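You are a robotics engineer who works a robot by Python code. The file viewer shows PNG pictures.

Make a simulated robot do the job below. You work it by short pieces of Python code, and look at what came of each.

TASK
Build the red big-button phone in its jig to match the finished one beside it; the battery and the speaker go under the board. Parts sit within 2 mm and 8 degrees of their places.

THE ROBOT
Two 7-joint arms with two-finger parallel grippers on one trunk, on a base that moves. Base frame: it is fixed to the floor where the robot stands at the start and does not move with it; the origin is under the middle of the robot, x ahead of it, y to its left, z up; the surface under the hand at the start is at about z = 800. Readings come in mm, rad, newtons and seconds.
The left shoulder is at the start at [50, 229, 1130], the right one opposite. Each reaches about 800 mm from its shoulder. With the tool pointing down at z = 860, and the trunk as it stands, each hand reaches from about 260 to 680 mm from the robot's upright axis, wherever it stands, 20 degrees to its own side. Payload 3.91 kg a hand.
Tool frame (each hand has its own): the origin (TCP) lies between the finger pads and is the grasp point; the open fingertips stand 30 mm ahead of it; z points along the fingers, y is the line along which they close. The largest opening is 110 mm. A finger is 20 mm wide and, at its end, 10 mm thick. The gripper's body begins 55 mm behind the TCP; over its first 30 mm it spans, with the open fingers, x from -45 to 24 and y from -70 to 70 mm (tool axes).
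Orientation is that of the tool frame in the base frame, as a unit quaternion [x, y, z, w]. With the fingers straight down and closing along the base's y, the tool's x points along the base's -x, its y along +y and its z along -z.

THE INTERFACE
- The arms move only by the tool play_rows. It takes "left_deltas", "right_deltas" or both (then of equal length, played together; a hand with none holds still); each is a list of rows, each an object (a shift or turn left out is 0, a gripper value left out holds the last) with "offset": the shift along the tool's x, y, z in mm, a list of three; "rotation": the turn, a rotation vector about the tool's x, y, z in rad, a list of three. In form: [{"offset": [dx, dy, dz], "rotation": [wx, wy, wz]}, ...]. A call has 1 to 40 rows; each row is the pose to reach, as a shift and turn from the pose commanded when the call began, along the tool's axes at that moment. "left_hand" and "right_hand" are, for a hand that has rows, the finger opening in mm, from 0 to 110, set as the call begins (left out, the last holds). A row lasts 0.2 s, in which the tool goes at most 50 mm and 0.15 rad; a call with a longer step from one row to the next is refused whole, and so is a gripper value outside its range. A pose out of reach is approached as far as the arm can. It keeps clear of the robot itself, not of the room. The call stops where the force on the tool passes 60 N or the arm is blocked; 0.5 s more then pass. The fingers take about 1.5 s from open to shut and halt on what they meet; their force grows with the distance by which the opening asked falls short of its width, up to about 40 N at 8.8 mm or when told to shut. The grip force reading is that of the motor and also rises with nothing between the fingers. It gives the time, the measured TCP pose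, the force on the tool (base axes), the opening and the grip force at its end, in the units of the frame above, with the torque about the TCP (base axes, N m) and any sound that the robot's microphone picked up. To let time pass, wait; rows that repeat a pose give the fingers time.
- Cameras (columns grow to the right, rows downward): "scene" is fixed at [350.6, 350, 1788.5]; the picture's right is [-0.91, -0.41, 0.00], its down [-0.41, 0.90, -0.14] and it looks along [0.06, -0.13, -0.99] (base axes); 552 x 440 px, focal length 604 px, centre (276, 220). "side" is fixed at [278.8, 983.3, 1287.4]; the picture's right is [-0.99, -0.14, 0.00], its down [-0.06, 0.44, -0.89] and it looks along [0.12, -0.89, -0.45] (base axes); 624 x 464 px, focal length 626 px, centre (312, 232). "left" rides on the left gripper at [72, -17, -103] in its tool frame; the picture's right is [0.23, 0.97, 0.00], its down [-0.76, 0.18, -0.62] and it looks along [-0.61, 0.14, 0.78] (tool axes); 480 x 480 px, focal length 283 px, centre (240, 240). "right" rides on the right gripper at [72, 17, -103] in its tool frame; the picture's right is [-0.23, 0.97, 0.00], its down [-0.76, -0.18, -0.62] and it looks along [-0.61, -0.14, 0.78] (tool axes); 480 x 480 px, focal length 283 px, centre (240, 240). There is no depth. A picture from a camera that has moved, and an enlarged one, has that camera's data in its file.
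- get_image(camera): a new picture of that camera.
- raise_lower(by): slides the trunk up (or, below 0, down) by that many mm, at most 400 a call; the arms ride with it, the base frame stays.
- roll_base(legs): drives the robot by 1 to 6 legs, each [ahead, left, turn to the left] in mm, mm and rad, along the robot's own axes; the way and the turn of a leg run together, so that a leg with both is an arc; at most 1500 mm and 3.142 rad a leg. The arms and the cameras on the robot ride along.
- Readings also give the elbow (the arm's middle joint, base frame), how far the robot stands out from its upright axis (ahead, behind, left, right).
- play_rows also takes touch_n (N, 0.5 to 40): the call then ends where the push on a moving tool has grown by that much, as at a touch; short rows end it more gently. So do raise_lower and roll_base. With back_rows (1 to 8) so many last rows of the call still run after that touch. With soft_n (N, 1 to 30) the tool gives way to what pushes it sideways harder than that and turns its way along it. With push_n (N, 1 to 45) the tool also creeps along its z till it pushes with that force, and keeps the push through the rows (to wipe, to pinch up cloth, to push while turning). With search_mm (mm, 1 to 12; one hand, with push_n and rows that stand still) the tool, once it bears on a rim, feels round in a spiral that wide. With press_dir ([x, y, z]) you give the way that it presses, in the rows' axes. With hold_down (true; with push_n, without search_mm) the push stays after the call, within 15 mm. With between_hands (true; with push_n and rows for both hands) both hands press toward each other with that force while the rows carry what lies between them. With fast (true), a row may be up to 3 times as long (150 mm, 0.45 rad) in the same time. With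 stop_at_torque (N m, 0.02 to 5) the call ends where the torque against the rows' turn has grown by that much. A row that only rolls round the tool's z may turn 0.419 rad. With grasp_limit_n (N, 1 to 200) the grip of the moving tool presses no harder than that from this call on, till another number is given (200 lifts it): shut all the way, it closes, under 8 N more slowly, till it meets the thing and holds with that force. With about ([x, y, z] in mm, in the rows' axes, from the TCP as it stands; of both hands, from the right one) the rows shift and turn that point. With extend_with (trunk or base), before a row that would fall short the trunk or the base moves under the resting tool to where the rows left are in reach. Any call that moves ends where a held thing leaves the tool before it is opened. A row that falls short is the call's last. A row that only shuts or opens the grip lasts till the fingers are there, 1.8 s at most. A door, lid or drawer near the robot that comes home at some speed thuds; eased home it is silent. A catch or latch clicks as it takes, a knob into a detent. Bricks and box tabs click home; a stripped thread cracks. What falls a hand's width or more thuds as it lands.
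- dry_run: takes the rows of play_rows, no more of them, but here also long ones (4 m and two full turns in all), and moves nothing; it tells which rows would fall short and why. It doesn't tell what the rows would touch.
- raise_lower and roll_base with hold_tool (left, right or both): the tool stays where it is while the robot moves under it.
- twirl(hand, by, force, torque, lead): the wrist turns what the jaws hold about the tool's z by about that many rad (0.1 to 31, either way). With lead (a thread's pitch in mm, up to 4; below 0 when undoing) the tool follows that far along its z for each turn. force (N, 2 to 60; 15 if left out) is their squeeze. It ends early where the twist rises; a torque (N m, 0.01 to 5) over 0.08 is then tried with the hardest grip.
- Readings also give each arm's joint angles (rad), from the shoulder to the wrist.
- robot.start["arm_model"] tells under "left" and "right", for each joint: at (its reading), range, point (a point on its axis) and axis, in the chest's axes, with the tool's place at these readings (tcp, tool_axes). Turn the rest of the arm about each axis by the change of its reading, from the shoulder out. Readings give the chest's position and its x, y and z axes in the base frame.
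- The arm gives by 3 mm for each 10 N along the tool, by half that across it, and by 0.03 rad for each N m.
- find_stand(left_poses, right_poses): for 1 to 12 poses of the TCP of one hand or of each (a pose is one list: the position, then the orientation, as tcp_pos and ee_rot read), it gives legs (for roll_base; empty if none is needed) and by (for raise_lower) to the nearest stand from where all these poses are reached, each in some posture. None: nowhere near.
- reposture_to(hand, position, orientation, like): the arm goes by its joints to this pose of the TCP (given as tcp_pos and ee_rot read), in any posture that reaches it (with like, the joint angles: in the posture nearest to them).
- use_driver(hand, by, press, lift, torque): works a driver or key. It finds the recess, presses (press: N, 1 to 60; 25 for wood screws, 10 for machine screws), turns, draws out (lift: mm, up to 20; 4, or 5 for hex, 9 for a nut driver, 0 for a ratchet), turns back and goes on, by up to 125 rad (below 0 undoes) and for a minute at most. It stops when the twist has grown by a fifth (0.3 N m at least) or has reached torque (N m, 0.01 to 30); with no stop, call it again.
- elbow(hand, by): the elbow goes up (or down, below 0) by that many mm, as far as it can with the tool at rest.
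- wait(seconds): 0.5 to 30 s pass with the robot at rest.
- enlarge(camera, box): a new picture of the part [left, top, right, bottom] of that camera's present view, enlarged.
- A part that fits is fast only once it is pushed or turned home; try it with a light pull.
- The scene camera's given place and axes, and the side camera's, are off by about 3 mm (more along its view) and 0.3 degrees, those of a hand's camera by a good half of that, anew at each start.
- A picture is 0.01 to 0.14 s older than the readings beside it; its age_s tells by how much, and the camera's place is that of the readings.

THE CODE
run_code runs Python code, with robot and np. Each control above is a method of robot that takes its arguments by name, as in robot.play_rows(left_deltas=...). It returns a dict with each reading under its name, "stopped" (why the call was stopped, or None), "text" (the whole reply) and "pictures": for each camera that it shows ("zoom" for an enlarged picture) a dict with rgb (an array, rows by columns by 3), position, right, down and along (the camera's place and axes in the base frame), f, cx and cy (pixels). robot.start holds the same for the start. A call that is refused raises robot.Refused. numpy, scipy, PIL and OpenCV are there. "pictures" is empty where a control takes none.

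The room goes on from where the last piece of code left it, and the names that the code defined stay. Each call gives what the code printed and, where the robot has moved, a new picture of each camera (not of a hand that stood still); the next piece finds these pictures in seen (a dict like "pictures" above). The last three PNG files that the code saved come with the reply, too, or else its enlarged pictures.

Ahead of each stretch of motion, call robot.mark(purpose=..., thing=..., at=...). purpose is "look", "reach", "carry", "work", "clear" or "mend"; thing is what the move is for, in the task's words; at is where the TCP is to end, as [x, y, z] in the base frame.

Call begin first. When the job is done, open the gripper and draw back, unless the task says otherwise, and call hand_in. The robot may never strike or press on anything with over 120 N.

Request:
begin()

```text
The code runs in /workdir/runs/start0.
clock: 0.0
left_tcp_pos: [328.5, 435.0, 1055.8]
left_ee_rot: [-0.001, 1.0, 0.001, 0.002]
left_force: [-0.7, -0.8, 0.4]
left_torque: [-0.02, 0.03, 0.0]
left_finger_gap: 109.8
left_gripper_force: 0.1
left_joint angles: [0.269, 1.943, -0.131, 1.991, 1.958, -1.56, 0.346]
left_elbow: [39.9, 519.4, 1238.5]
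right_tcp_pos: [416.2, 29.9, 1117.6]
right_ee_rot: [0.0, 1.0, 0.001, 0.0]
right_force: [0.1, -0.4, 0.4]
right_torque: [0.0, -0.01, 0.02]
right_finger_gap: 109.9
right_gripper_force: 0.1
right_joint angles: [1.761, 0.103, -1.23, 1.457, -1.412, 1.944, -1.724]
right_elbow: [351.2, -241.9, 1195.2]
trunk travel left (down, up): [-350.0, 153.0]
robot x, y, heading: [2.9, 0.0, -0.001]
stands out: [461.0, 295.0, 587.0, 306.0]
chest position: [-0.6, -0.5, 1129.7]
chest axes: [[1.0, 0.0, 0.0], [0.0, 1.0, 0.0], [0.0, 0.0, 1.0]]
at 0 s; pictures: scene, right, left, side
```

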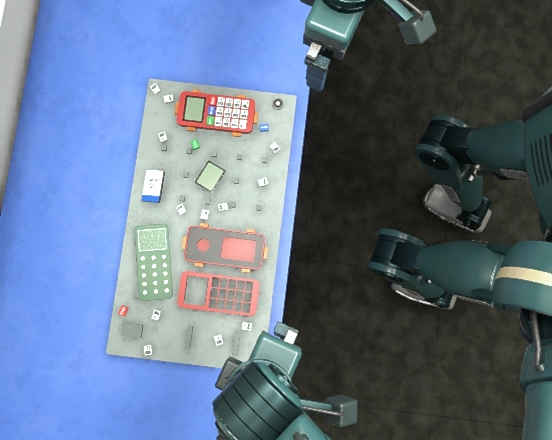

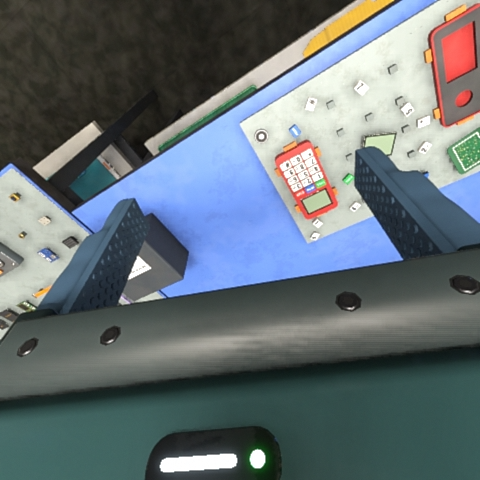

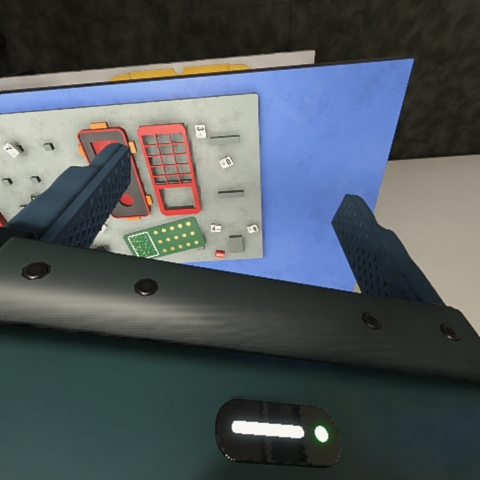

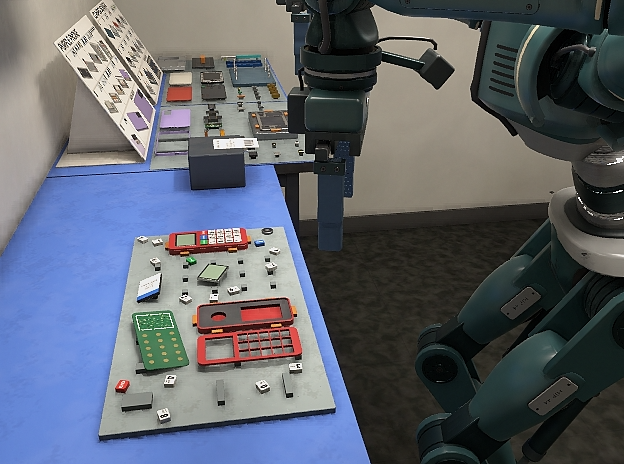

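```python
from PIL import Image
print(robot.start.keys())
print({k:(v.keys()) for k,v in robot.start['pictures'].items()})
def save(p,name):
    Image.fromarray(p['rgb']).save(name)
r=robot.enlarge(camera='scene',box=[100,70,310,380])
p=r['pictures']['zoom']; print({k:(v if k!='rgb' else v.shape) for k,v in p.items()})
save(p,'a.png')
r=robot.enlarge(camera='side',box=[90,210,350,450])
p=r['pictures']['zoom']; print({k:(v if k!='rgb' else v.shape) for k,v in p.items()})
save(p,'b.png')
print(r['text'])
```

```text
dict_keys(['stopped', 'text', 'clock', 'left_tcp_pos', 'left_ee_rot', 'left_force', 'left_torque', 'left_finger_gap', 'left_gripper_force', 'left_joint angles', 'left_elbow', 'right_tcp_pos', 'right_ee_rot', 'right_force', 'right_torque', 'right_finger_gap', 'right_gripper_force', 'right_joint angles', 'right_elbow', 'trunk travel left (down, up)', 'robot x, y, heading', 'stands out', 'chest position', 'chest axes', 'pictures', 'arm_model'])
{'scene': dict_keys(['position', 'right', 'down', 'along', 'f', 'cx', 'cy', 'age_s', 'rgb']), 'right': dict_keys(['position', 'right', 'down', 'along', 'f', 'cx', 'cy', 'age_s', 'rgb']), 'left': dict_keys(['position', 'right', 'down', 'along', 'f', 'cx', 'cy', 'age_s', 'rgb']), 'side': dict_keys(['position', 'right', 'down', 'along', 'f', 'cx', 'cy', 'age_s', 'rgb'])}
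{'position': array([ 350.6,  350. , 1788.5]), 'right': array([-0.9124, -0.4094,  0.    ]), 'down': array([-0.4054,  0.9036, -0.1385]), 'along': array([ 0.0567, -0.1264, -0.9904]), 'f': 857.9, 'cx': 376.8, 'cy': 212.9, 'age_s': 0.056, 'rgb': (440, 552, 3)}
{'position': array([ 278.8,  983.3, 1287.4]), 'right': array([-0.9904, -0.1384,  0.    ]), 'down': array([-0.062 ,  0.4436, -0.8941]), 'along': array([ 0.1237, -0.8855, -0.4479]), 'f': 1211.0, 'cx': 489.9, 'cy': 42.5, 'age_s': 0.022, 'rgb': (464, 624, 3)}
1.93 times; it has an f, cx and cy of its own
at 0 s; pictures: a.png, b.png
```

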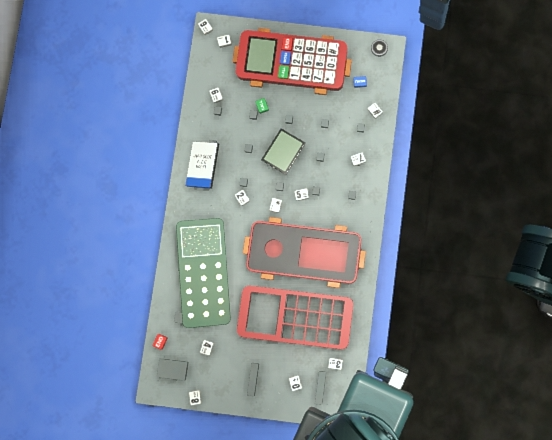

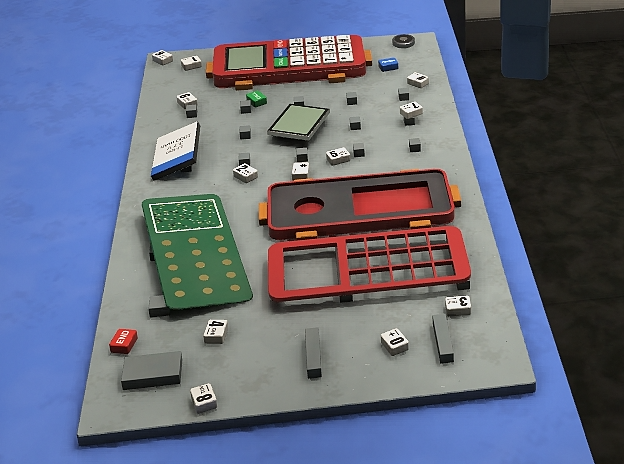

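```python
def zoom(cam,box,name=None,scale=1):
    r=robot.enlarge(camera=cam,box=box)
    p=r['pictures']['zoom']
    if name:
        im=Image.fromarray(p['rgb'])
        if scale!=1: im=im.resize((im.width*scale,im.height*scale),Image.LANCZOS)
        im.save(name)
    return p
Z={}
Z['s1']=zoom('scene',[170,80,270,160],'a.png',2)
Z['s2']=zoom('scene',[135,70,225,160],'b.png',2)
Z['s3']=zoom('scene',[205,85,305,175],'c.png',2)
```

```text
at 0 s; pictures: a.png, b.png, c.png
```

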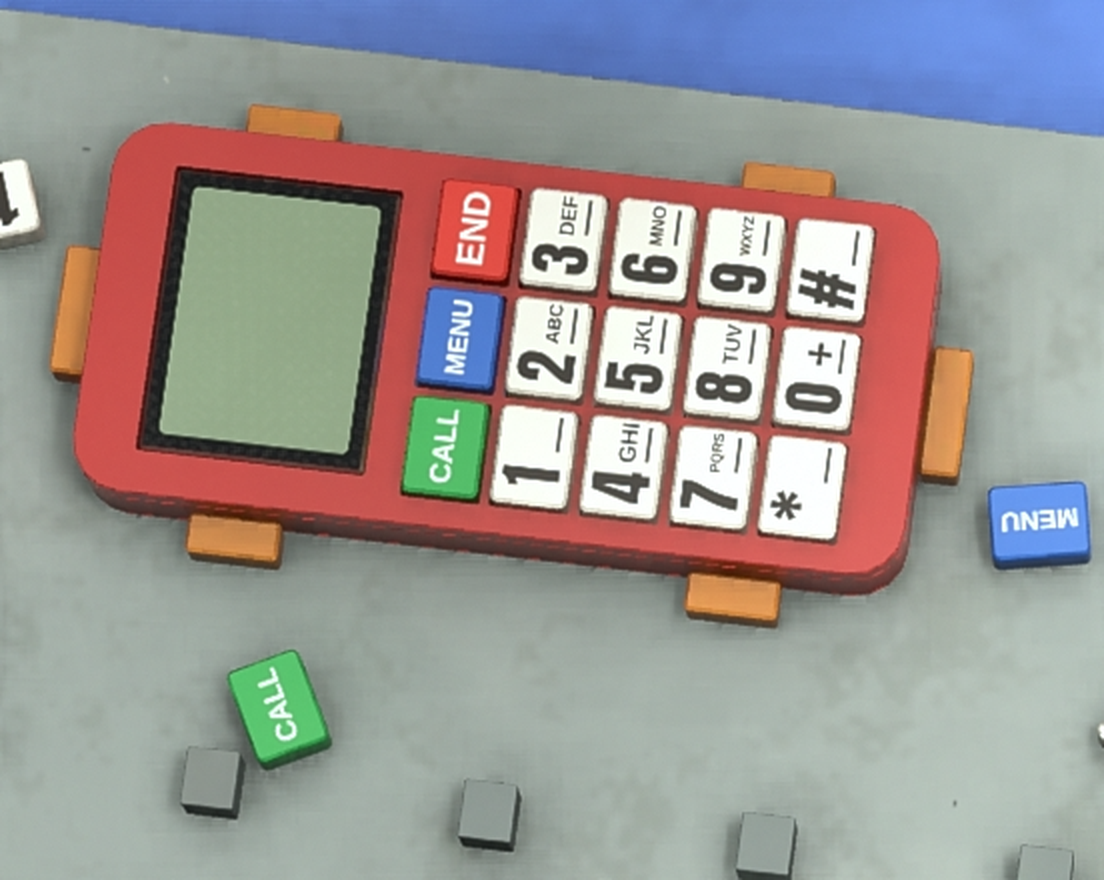

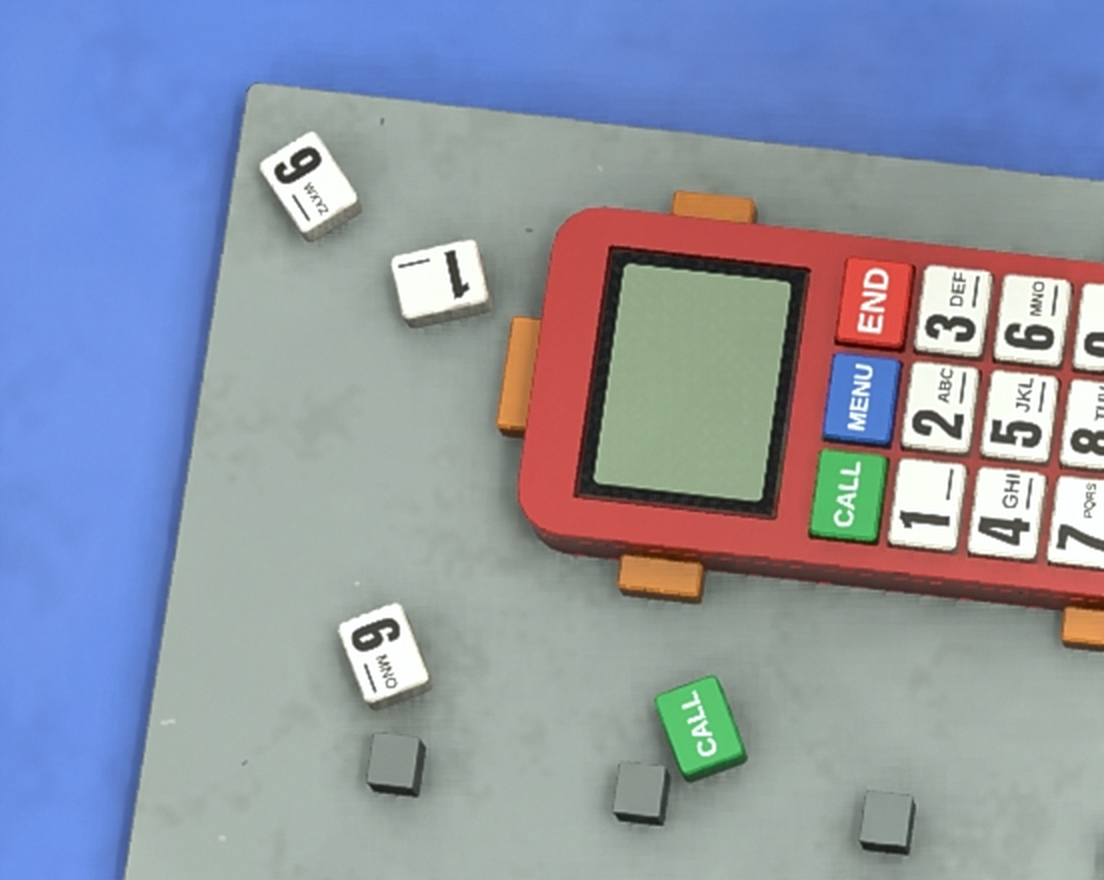

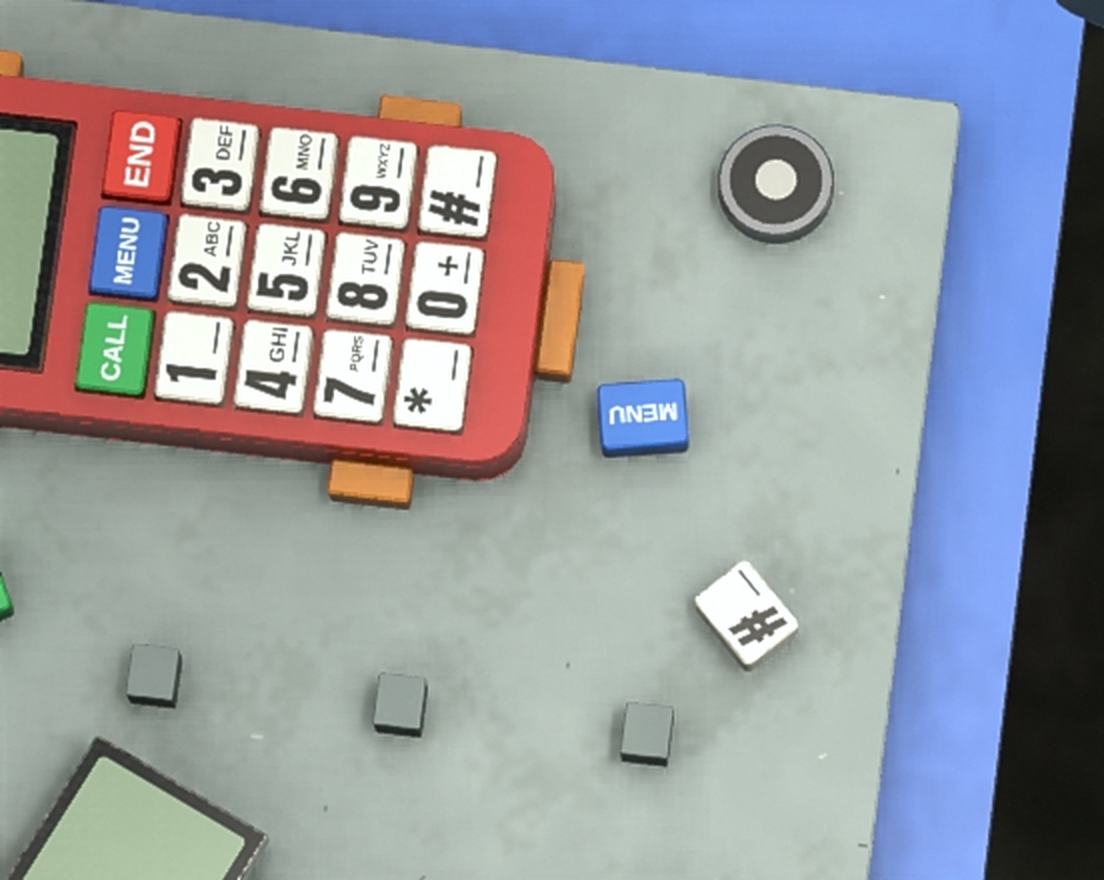

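```python
Z['s4']=zoom('scene',[130,150,230,230],'a.png',2)
Z['s5']=zoom('scene',[190,150,290,230],'b.png',2)
Z['s6']=zoom('scene',[172,210,280,296],'c.png',2)
```

```text
at 0 s; pictures: a.png, b.png, c.png
```

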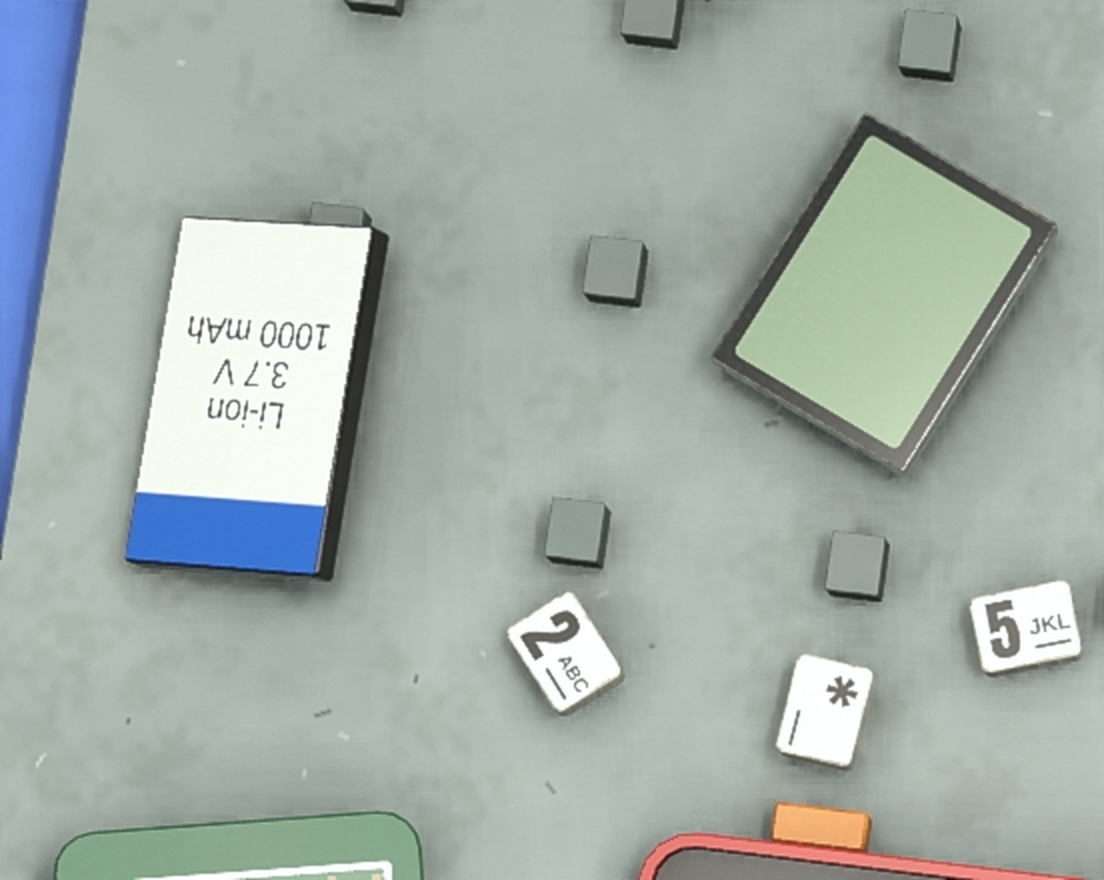

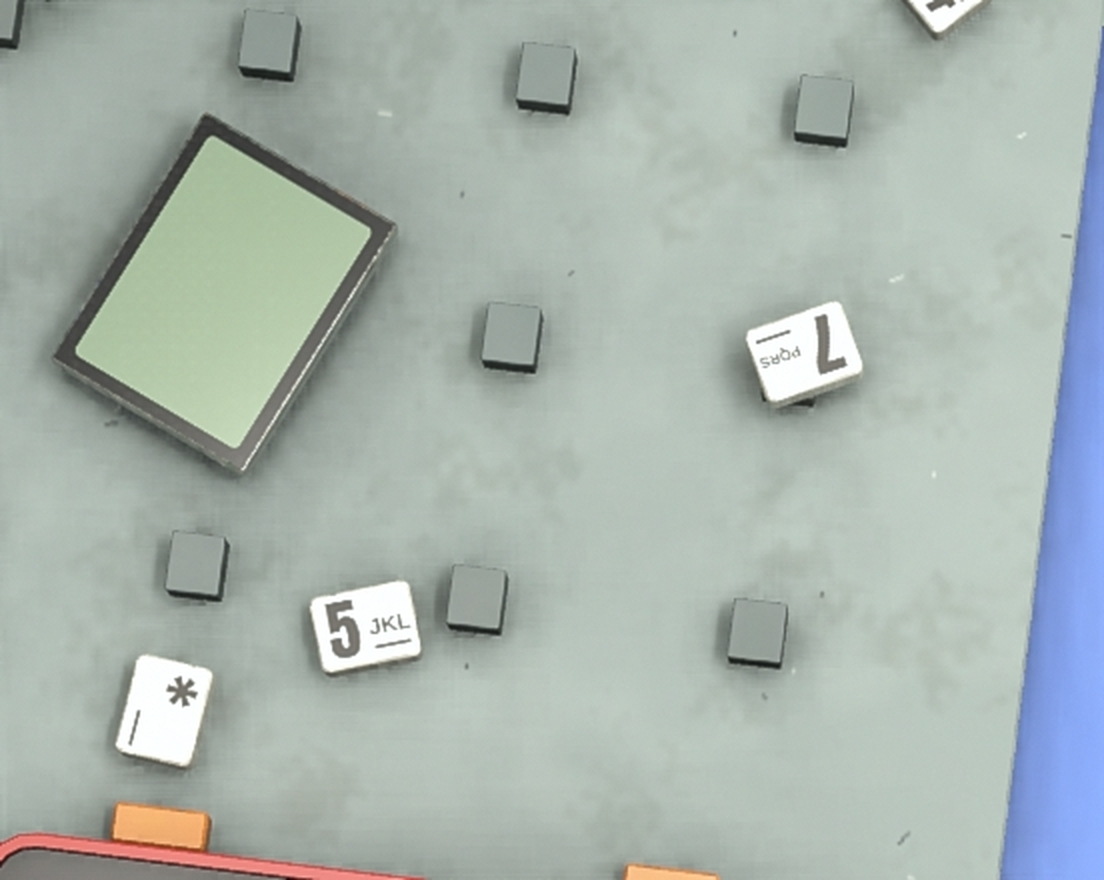

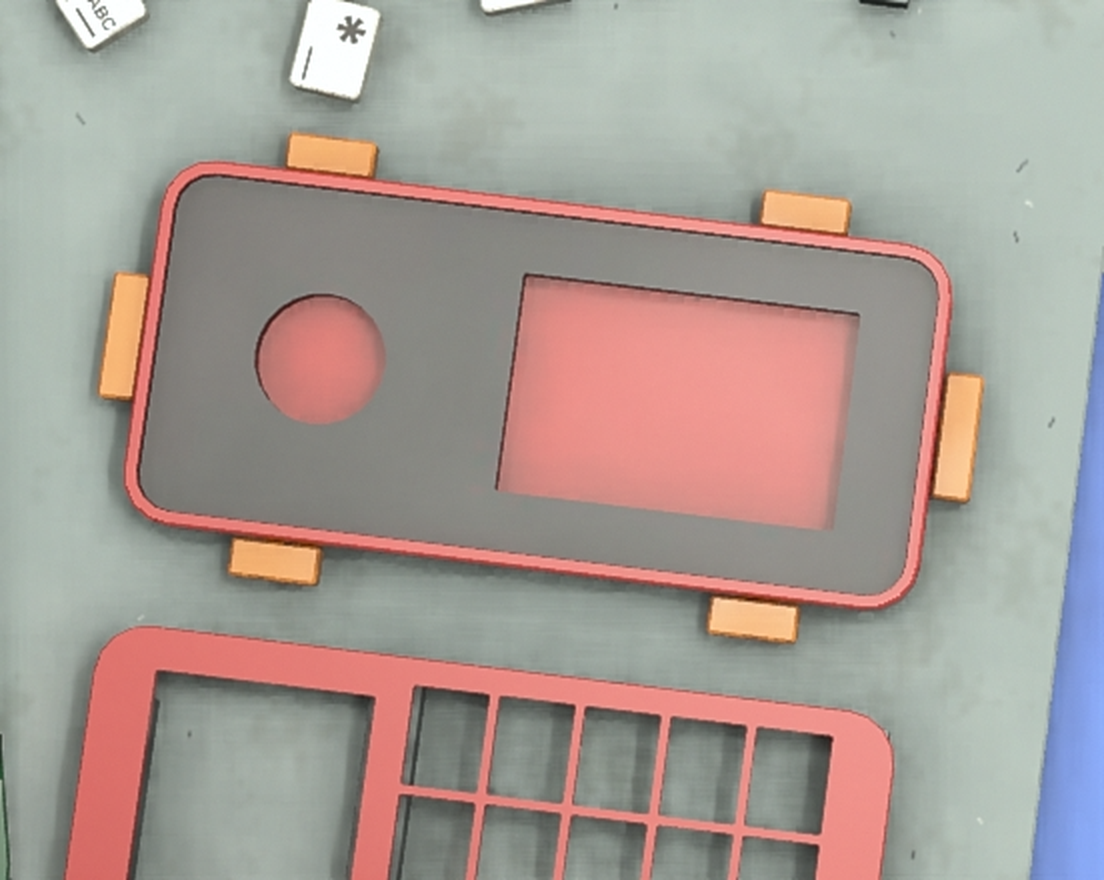

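```python
Z['s7']=zoom('scene',[110,220,210,305],'a.png',2)
Z['s8']=zoom('scene',[100,295,200,370],'b.png',2)
Z['s9']=zoom('scene',[170,265,280,365],'c.png',2)
```

```text
at 0 s; pictures: a.png, b.png, c.png
```

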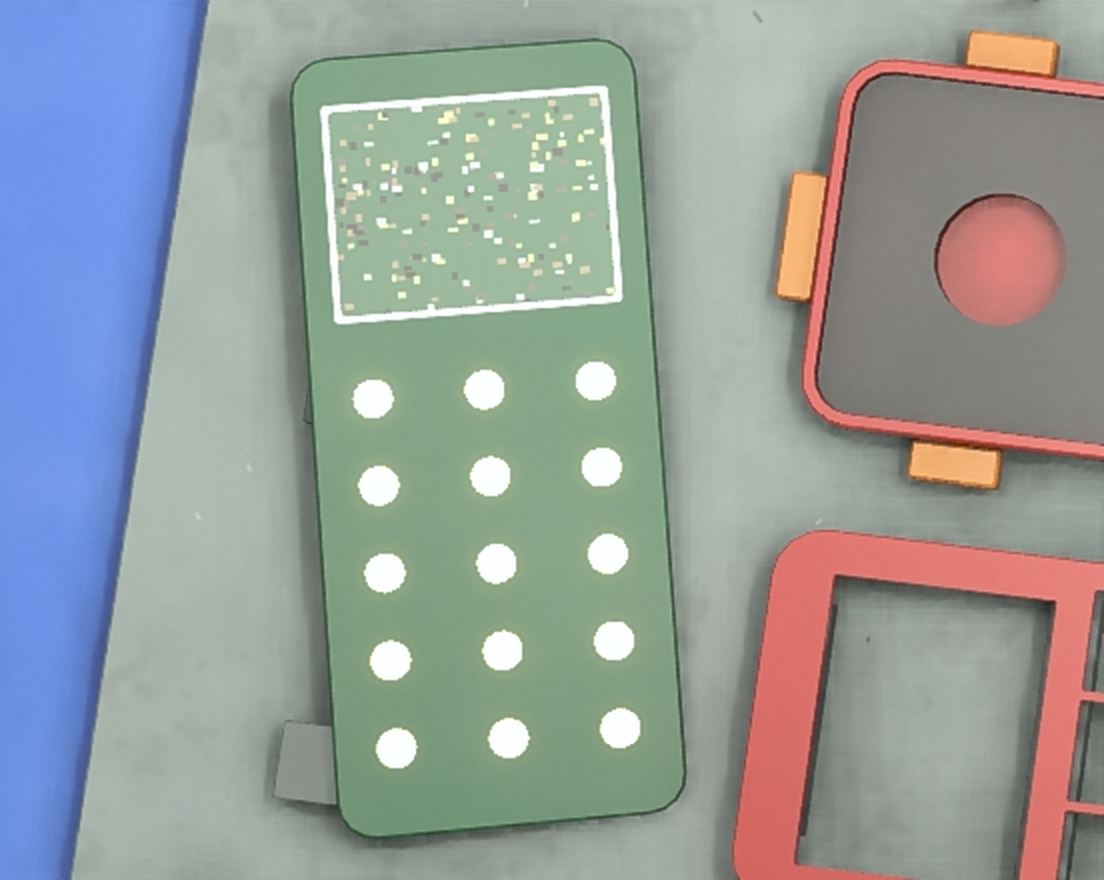

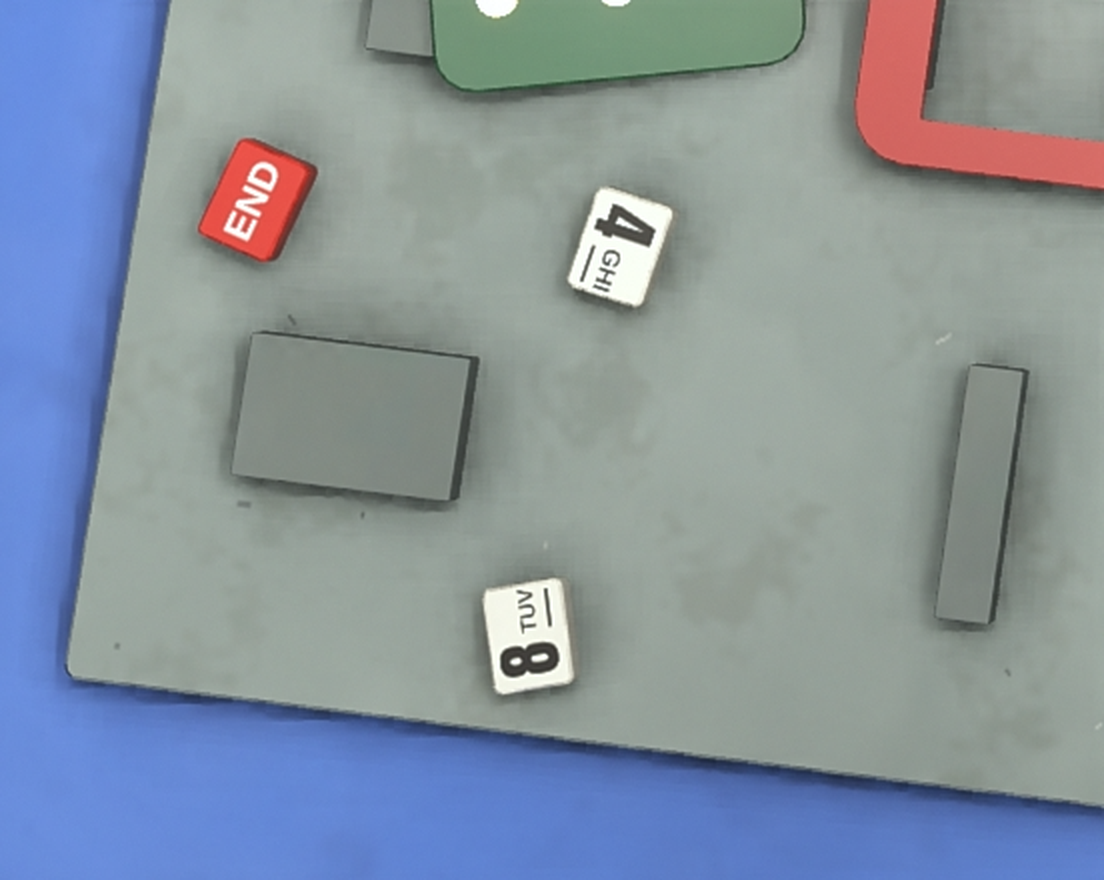

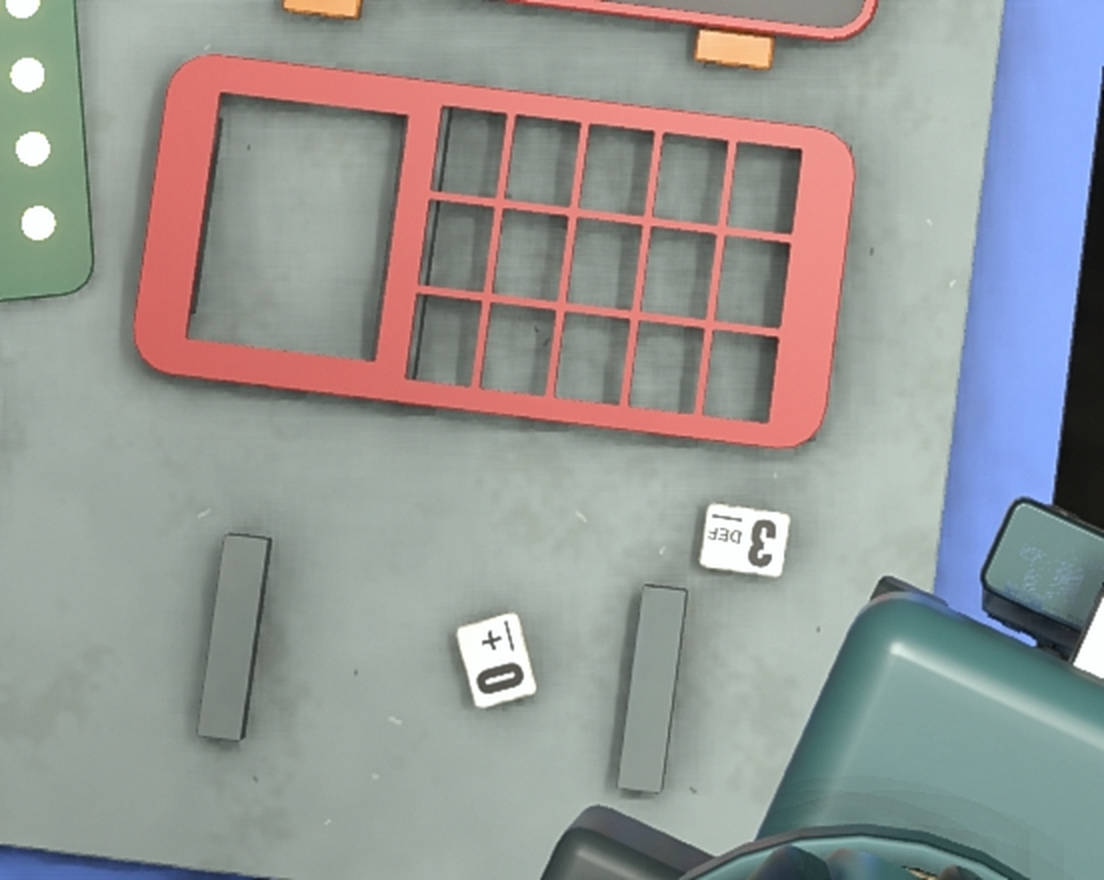

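```python
Z['d1']=zoom('side',[185,285,310,378],'a.png',2)
Z['d2']=zoom('side',[160,215,290,300],'b.png',2)
Z['d3']=zoom('side',[105,265,230,380],'c.png',2)
```

```text
at 0 s; pictures: a.png, b.png, c.png
```

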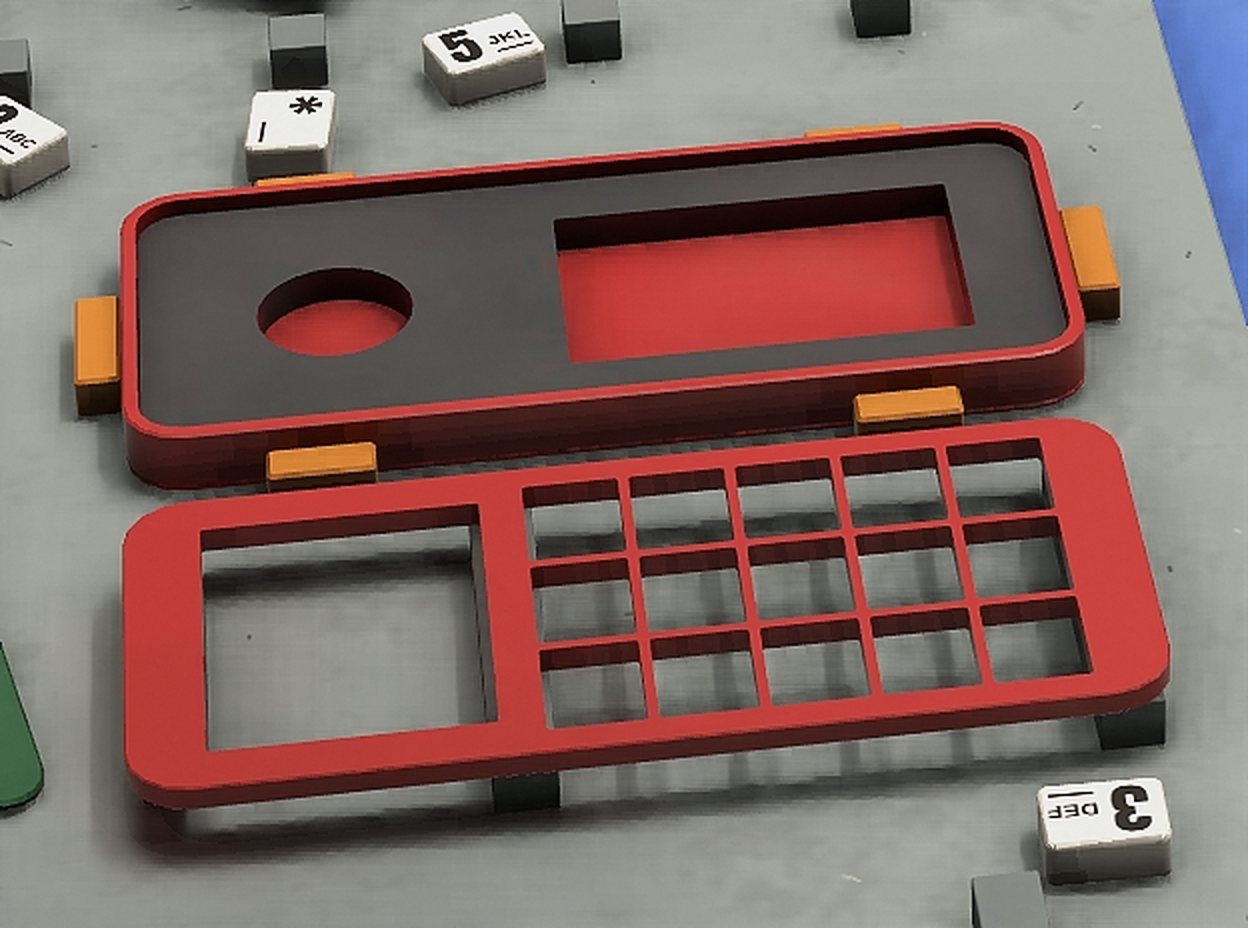

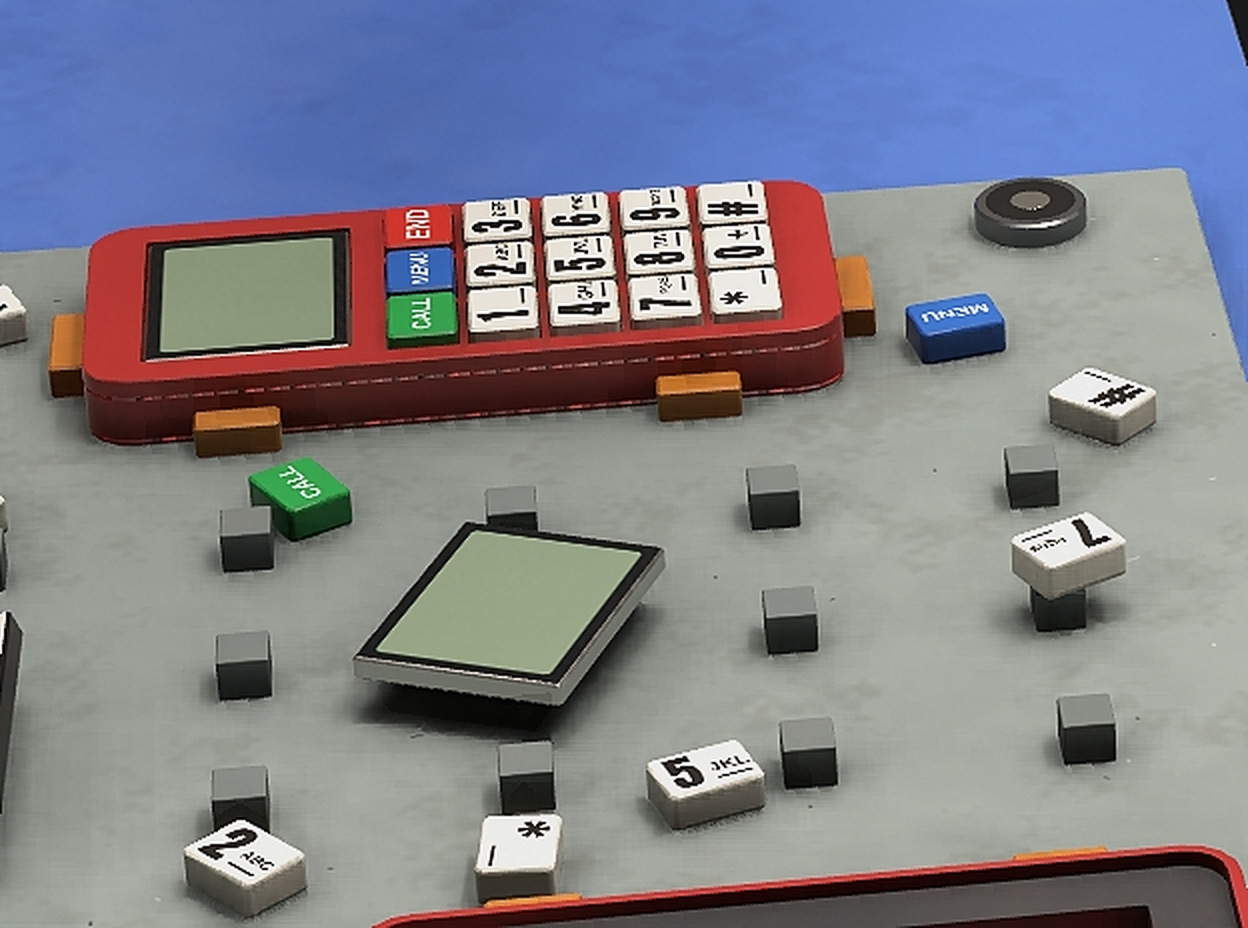

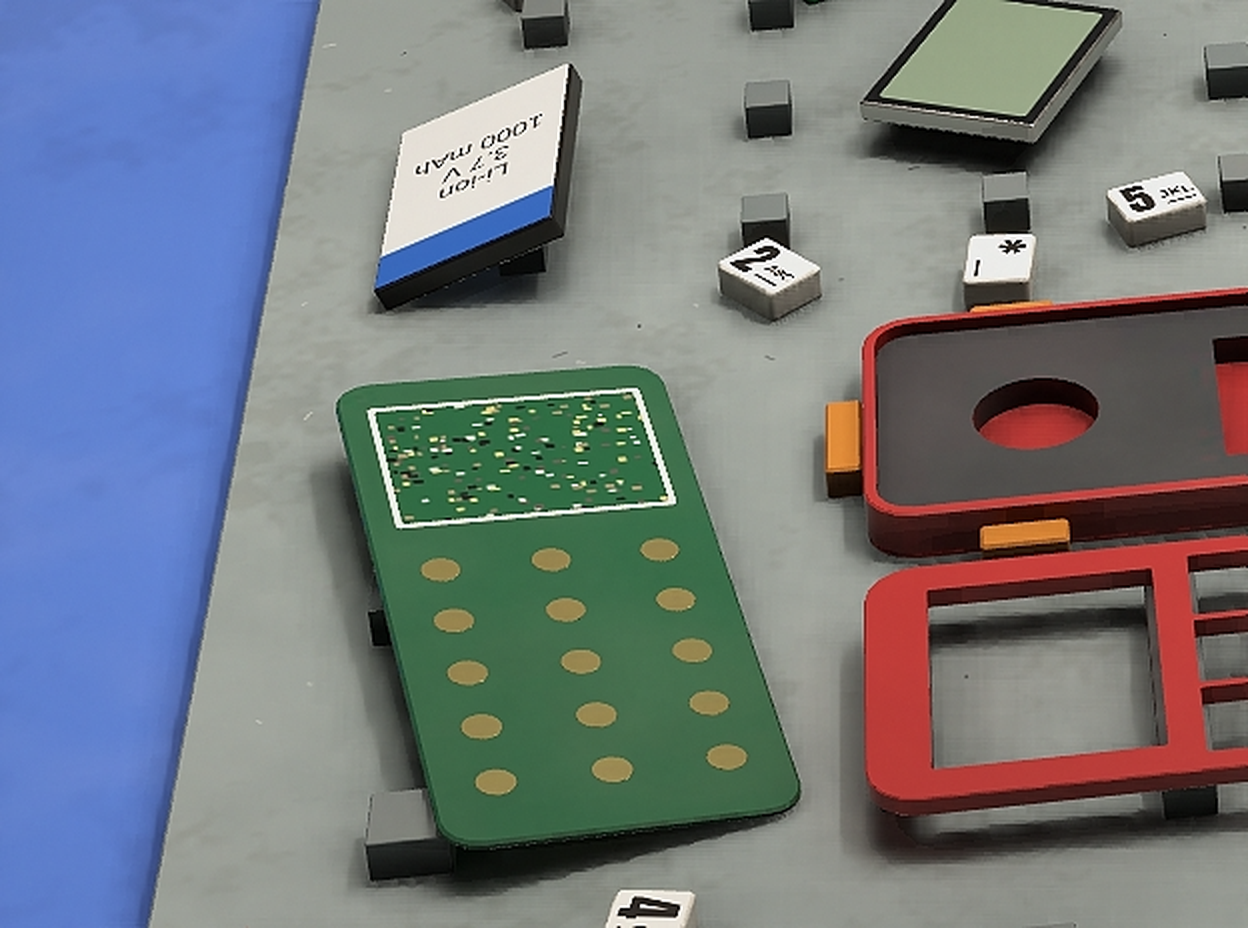

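```python
import cv2, pickle, time
from scipy.spatial.transform import Rotation as Rot
from scipy.optimize import least_squares
from scipy import ndimage as ndi
np.set_printoptions(precision=2,suppress=True,linewidth=160)
S0=robot.start
def camof(p):
    R=np.array([p['right'],p['down'],p['along']],float)
    U,_,Vt=np.linalg.svd(R); R=U@Vt
    return dict(C=np.array(p['position'],float),R=R,f=float(p['f']),cx=float(p['cx']),cy=float(p['cy']),img=p['rgb'])
def proj(c,P):
    P=np.asarray(P,float); q=(P-c['C'])@c['R'].T
    return np.stack([c['cx']+c['f']*q[...,0]/q[...,2],c['cy']+c['f']*q[...,1]/q[...,2]],-1)
def ray(c,uv):
    uv=np.asarray(uv,float)
    d=np.stack([(uv[...,0]-c['cx'])/c['f'],(uv[...,1]-c['cy'])/c['f'],np.ones(uv.shape[:-1])],-1)@c['R']
    return d/np.linalg.norm(d,axis=-1,keepdims=True)
def onz(c,uv,z):
    d=ray(c,uv); t=(z-c['C'][2])/d[...,2]
    return c['C']+d*t[...,None]
def tri(obs):
    A=np.zeros((3,3));b=np.zeros(3)
    for c,uv in obs:
        d=ray(c,uv);M=np.eye(3)-np.outer(d,d);A+=M;b+=M@c['C']
    P=np.linalg.solve(A,b)
    e=[np.linalg.norm(np.cross(P-c['C'],ray(c,uv))) for c,uv in obs]
    return P,np.array(e)
for k in ['s1','s4','d1']:
    print({a:b for a,b in Z[k].items() if a in('f','cx','cy')})
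for k in ['scene','side','left','right']:
    print(k,{a:b for a,b in S0['pictures'][k].items() if a!='rgb'})
t=time.time()
p=zoom('scene',[170,80,262,153]); print(p['f'],p['cx'],p['cy'],p['rgb'].shape,time.time()-t)
print(S0['arm_model'])
```

```text
{'f': 3324.4, 'cx': 584.0, 'cy': 770.0}
{'f': 3324.4, 'cx': 804.0, 'cy': 385.0}
{'f': 3125.3, 'cx': 633.8, 'cy': -264.4}
scene {'position': array([ 350.6,  350. , 1788.5]), 'right': array([-0.91, -0.41,  0.  ]), 'down': array([-0.41,  0.9 , -0.14]), 'along': array([ 0.06, -0.13, -0.99]), 'f': 604.4, 'cx': 276.0, 'cy': 220.0, 'age_s': 0.056}
side {'position': array([ 278.8,  983.3, 1287.4]), 'right': array([-0.99, -0.14,  0.  ]), 'down': array([-0.06,  0.44, -0.89]), 'along': array([ 0.12, -0.89, -0.45]), 'f': 626.4, 'cx': 312.0, 'cy': 232.0, 'age_s': 0.022}
left {'position': array([ 256. ,  418.9, 1159. ]), 'right': array([-0.23,  0.97,  0.  ]), 'down': array([0.76, 0.18, 0.62]), 'along': array([ 0.61,  0.14, -0.78]), 'f': 282.7, 'cx': 240.0, 'cy': 240.0, 'age_s': 0.049}
right {'position': array([ 343.5,   47.4, 1220.5]), 'right': array([ 0.23,  0.97, -0.  ]), 'down': array([ 0.76, -0.18,  0.62]), 'along': array([ 0.61, -0.14, -0.78]), 'f': 282.7, 'cx': 240.0, 'cy': 240.0, 'age_s': 0.05}
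3626.7 636.0 841.0 (440, 552, 3) 1.2476561069488525
{'left': {'at': [0.26913, 1.94168, -0.13055, 1.99212, 1.95774, -1.56085, 0.34592], 'range': [[-1.15192, 2.96706], [-0.40143, 2.56563], [-2.56563, 2.56563], [0.03491, 2.51327], [-2.86234, 2.86234], [-2.00713, 2.00713], [-3.00197, 3.00197]], 'point': [[50.0, 164.6, 0.0], [50.0, 229.0, 0.0], [41.0, 315.7, 32.5], [39.9, 518.9, 111.2], [136.6, 503.8, 117.9], [328.5, 434.8, 116.1], [328.6, 434.9, 61.1]], 'axis': [[0.0, -1.0, 0.0], [0.964, 0.0, 0.2659], [0.0964, -0.932, -0.3494], [0.1202, 0.3594, -0.9254], [-0.9411, 0.338, 0.0091], [-0.3381, -0.9411, -0.0016], [-0.0014, -0.0012, 1.0]], 'slides': [False, False, False, False, False, False, False], 'tcp': [328.8, 435.1, -73.9], 'tool_axes': [[-1.0, -0.001, -0.0014], [-0.001, 1.0, 0.0012], [0.0014, 0.0012, -1.0]]}, 'right': {'at': [1.76139, 0.10263, -1.23116, 1.457, -1.41127, 1.9436, -1.72386], 'range': [[-1.15192, 2.96706], [-0.40143, 2.56563], [-2.56563, 2.56563], [0.03491, 2.51327], [-2.86234, 2.86234], [-2.00713, 2.00713], [-3.00197, 3.00197]], 'point': [[50.0, -164.6, 0.0], [50.0, -229.0, 0.0], [140.8, -238.5, 17.5], [353.4, -242.0, 65.3], [386.4, -157.8, 103.3], [415.5, 29.9, 177.6], [415.5, 29.9, 122.6]], 'axis': [[0.0, -1.0, 0.0], [0.1894, 0.0, -0.9819], [0.9767, -0.1025, 0.1884], [-0.2121, -0.3313, 0.9194], [0.1424, 0.9202, 0.3645], [-0.9882, 0.153, -0.0001], [0.0002, 0.0003, -1.0]], 'slides': [False, False, False, False, False, False, False], 'tcp': [415.5, 30.0, -12.4], 'tool_axes': [[-1.0, 0.0005, -0.0002], [0.0005, 1.0, 0.0003], [0.0002, 0.0003, -1.0]]}}
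at 0 s; pictures: 016_zoom.png
```

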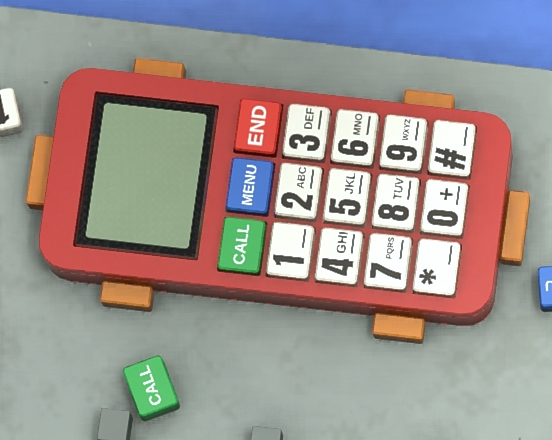

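```python
def camof(p):
    R=np.array([p['right'],p['down'],p['along']],float)
    U,_,Vt=np.linalg.svd(R); R=U@Vt
    return dict(C=np.array(p['position'],float),R=R,f=float(p['f']),cx=float(p['cx'])-0.5,cy=float(p['cy'])-0.5,img=p['rgb'])
BASE={'scene':(552,440,604.45,276,220),'side':(624,464,626.4,312,232),'left':(480,480,282.7,240,240),'right':(480,480,282.7,240,240)}
def mosaic(cam,box,k=6):
    W,H,f0,cx0,cy0=BASE[cam]
    l,t,r,b=[int(round(v)) for v in box]
    tw,th=W/k,H/k
    ow,oh=int((r-l)*k),int((b-t)*k)
    acc=np.zeros((oh,ow,3),np.float32);wt=np.zeros((oh,ow),np.float32)
    nx=max(1,int(np.ceil((r-l-3)/(tw-3))));ny=max(1,int(np.ceil((b-t-3)/(th-3))))
    xs=np.linspace(l,r-tw,nx) if nx>1 else [(l+r-tw)/2]; ys=np.linspace(t,b-th,ny) if ny>1 else [(t+b-th)/2]
    for y in ys:
        for x in xs:
            x=int(round(min(max(x,0),W-tw)));y_=int(round(min(max(y,0),H-th)))
            p=robot.enlarge(camera=cam,box=[x,y_,int(x+tw),int(y_+th)])['pictures']['zoom']
            c=camof(p)
            V=dict(C=c['C'],R=c['R'],f=f0*k,cx=(cx0-l)*k-0.5,cy=(cy0-t)*k-0.5)
            s=V['f']/c['f']
            M=np.array([[s,0,V['cx']-s*c['cx']],[0,s,V['cy']-s*c['cy']]])
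            w=np.ones(p['rgb'].shape[:2],np.float32); w[:3]=w[-3:]=0.01; w[:,:3]=w[:,-3:]=0.01
            ww=cv2.warpAffine(w,M,(ow,oh),flags=cv2.INTER_NEAREST)
            acc+=cv2.warpAffine(p['rgb'].astype(np.float32),M,(ow,oh),flags=cv2.INTER_CUBIC,borderMode=cv2.BORDER_REPLICATE)*ww[...,None]; wt+=ww
    V['img']=np.clip(acc/np.maximum(wt,1e-6)[...,None],0,255).astype(np.uint8)
    return V
t=time.time()
SC0=mosaic('scene',[100,72,305,372]); SD0=mosaic('side',[92,220,342,445])
print(time.time()-t,SC0['img'].shape,SD0['img'].shape)
pickle.dump((SC0,SD0),open('m0.pkl','wb'))
Image.fromarray(SC0['img']).save('a.png');Image.fromarray(SD0['img']).save('b.png')
```

```text
30.78262686729431 (1800, 1230, 3) (1350, 1500, 3)
at 0 s; pictures: a.png, b.png
```

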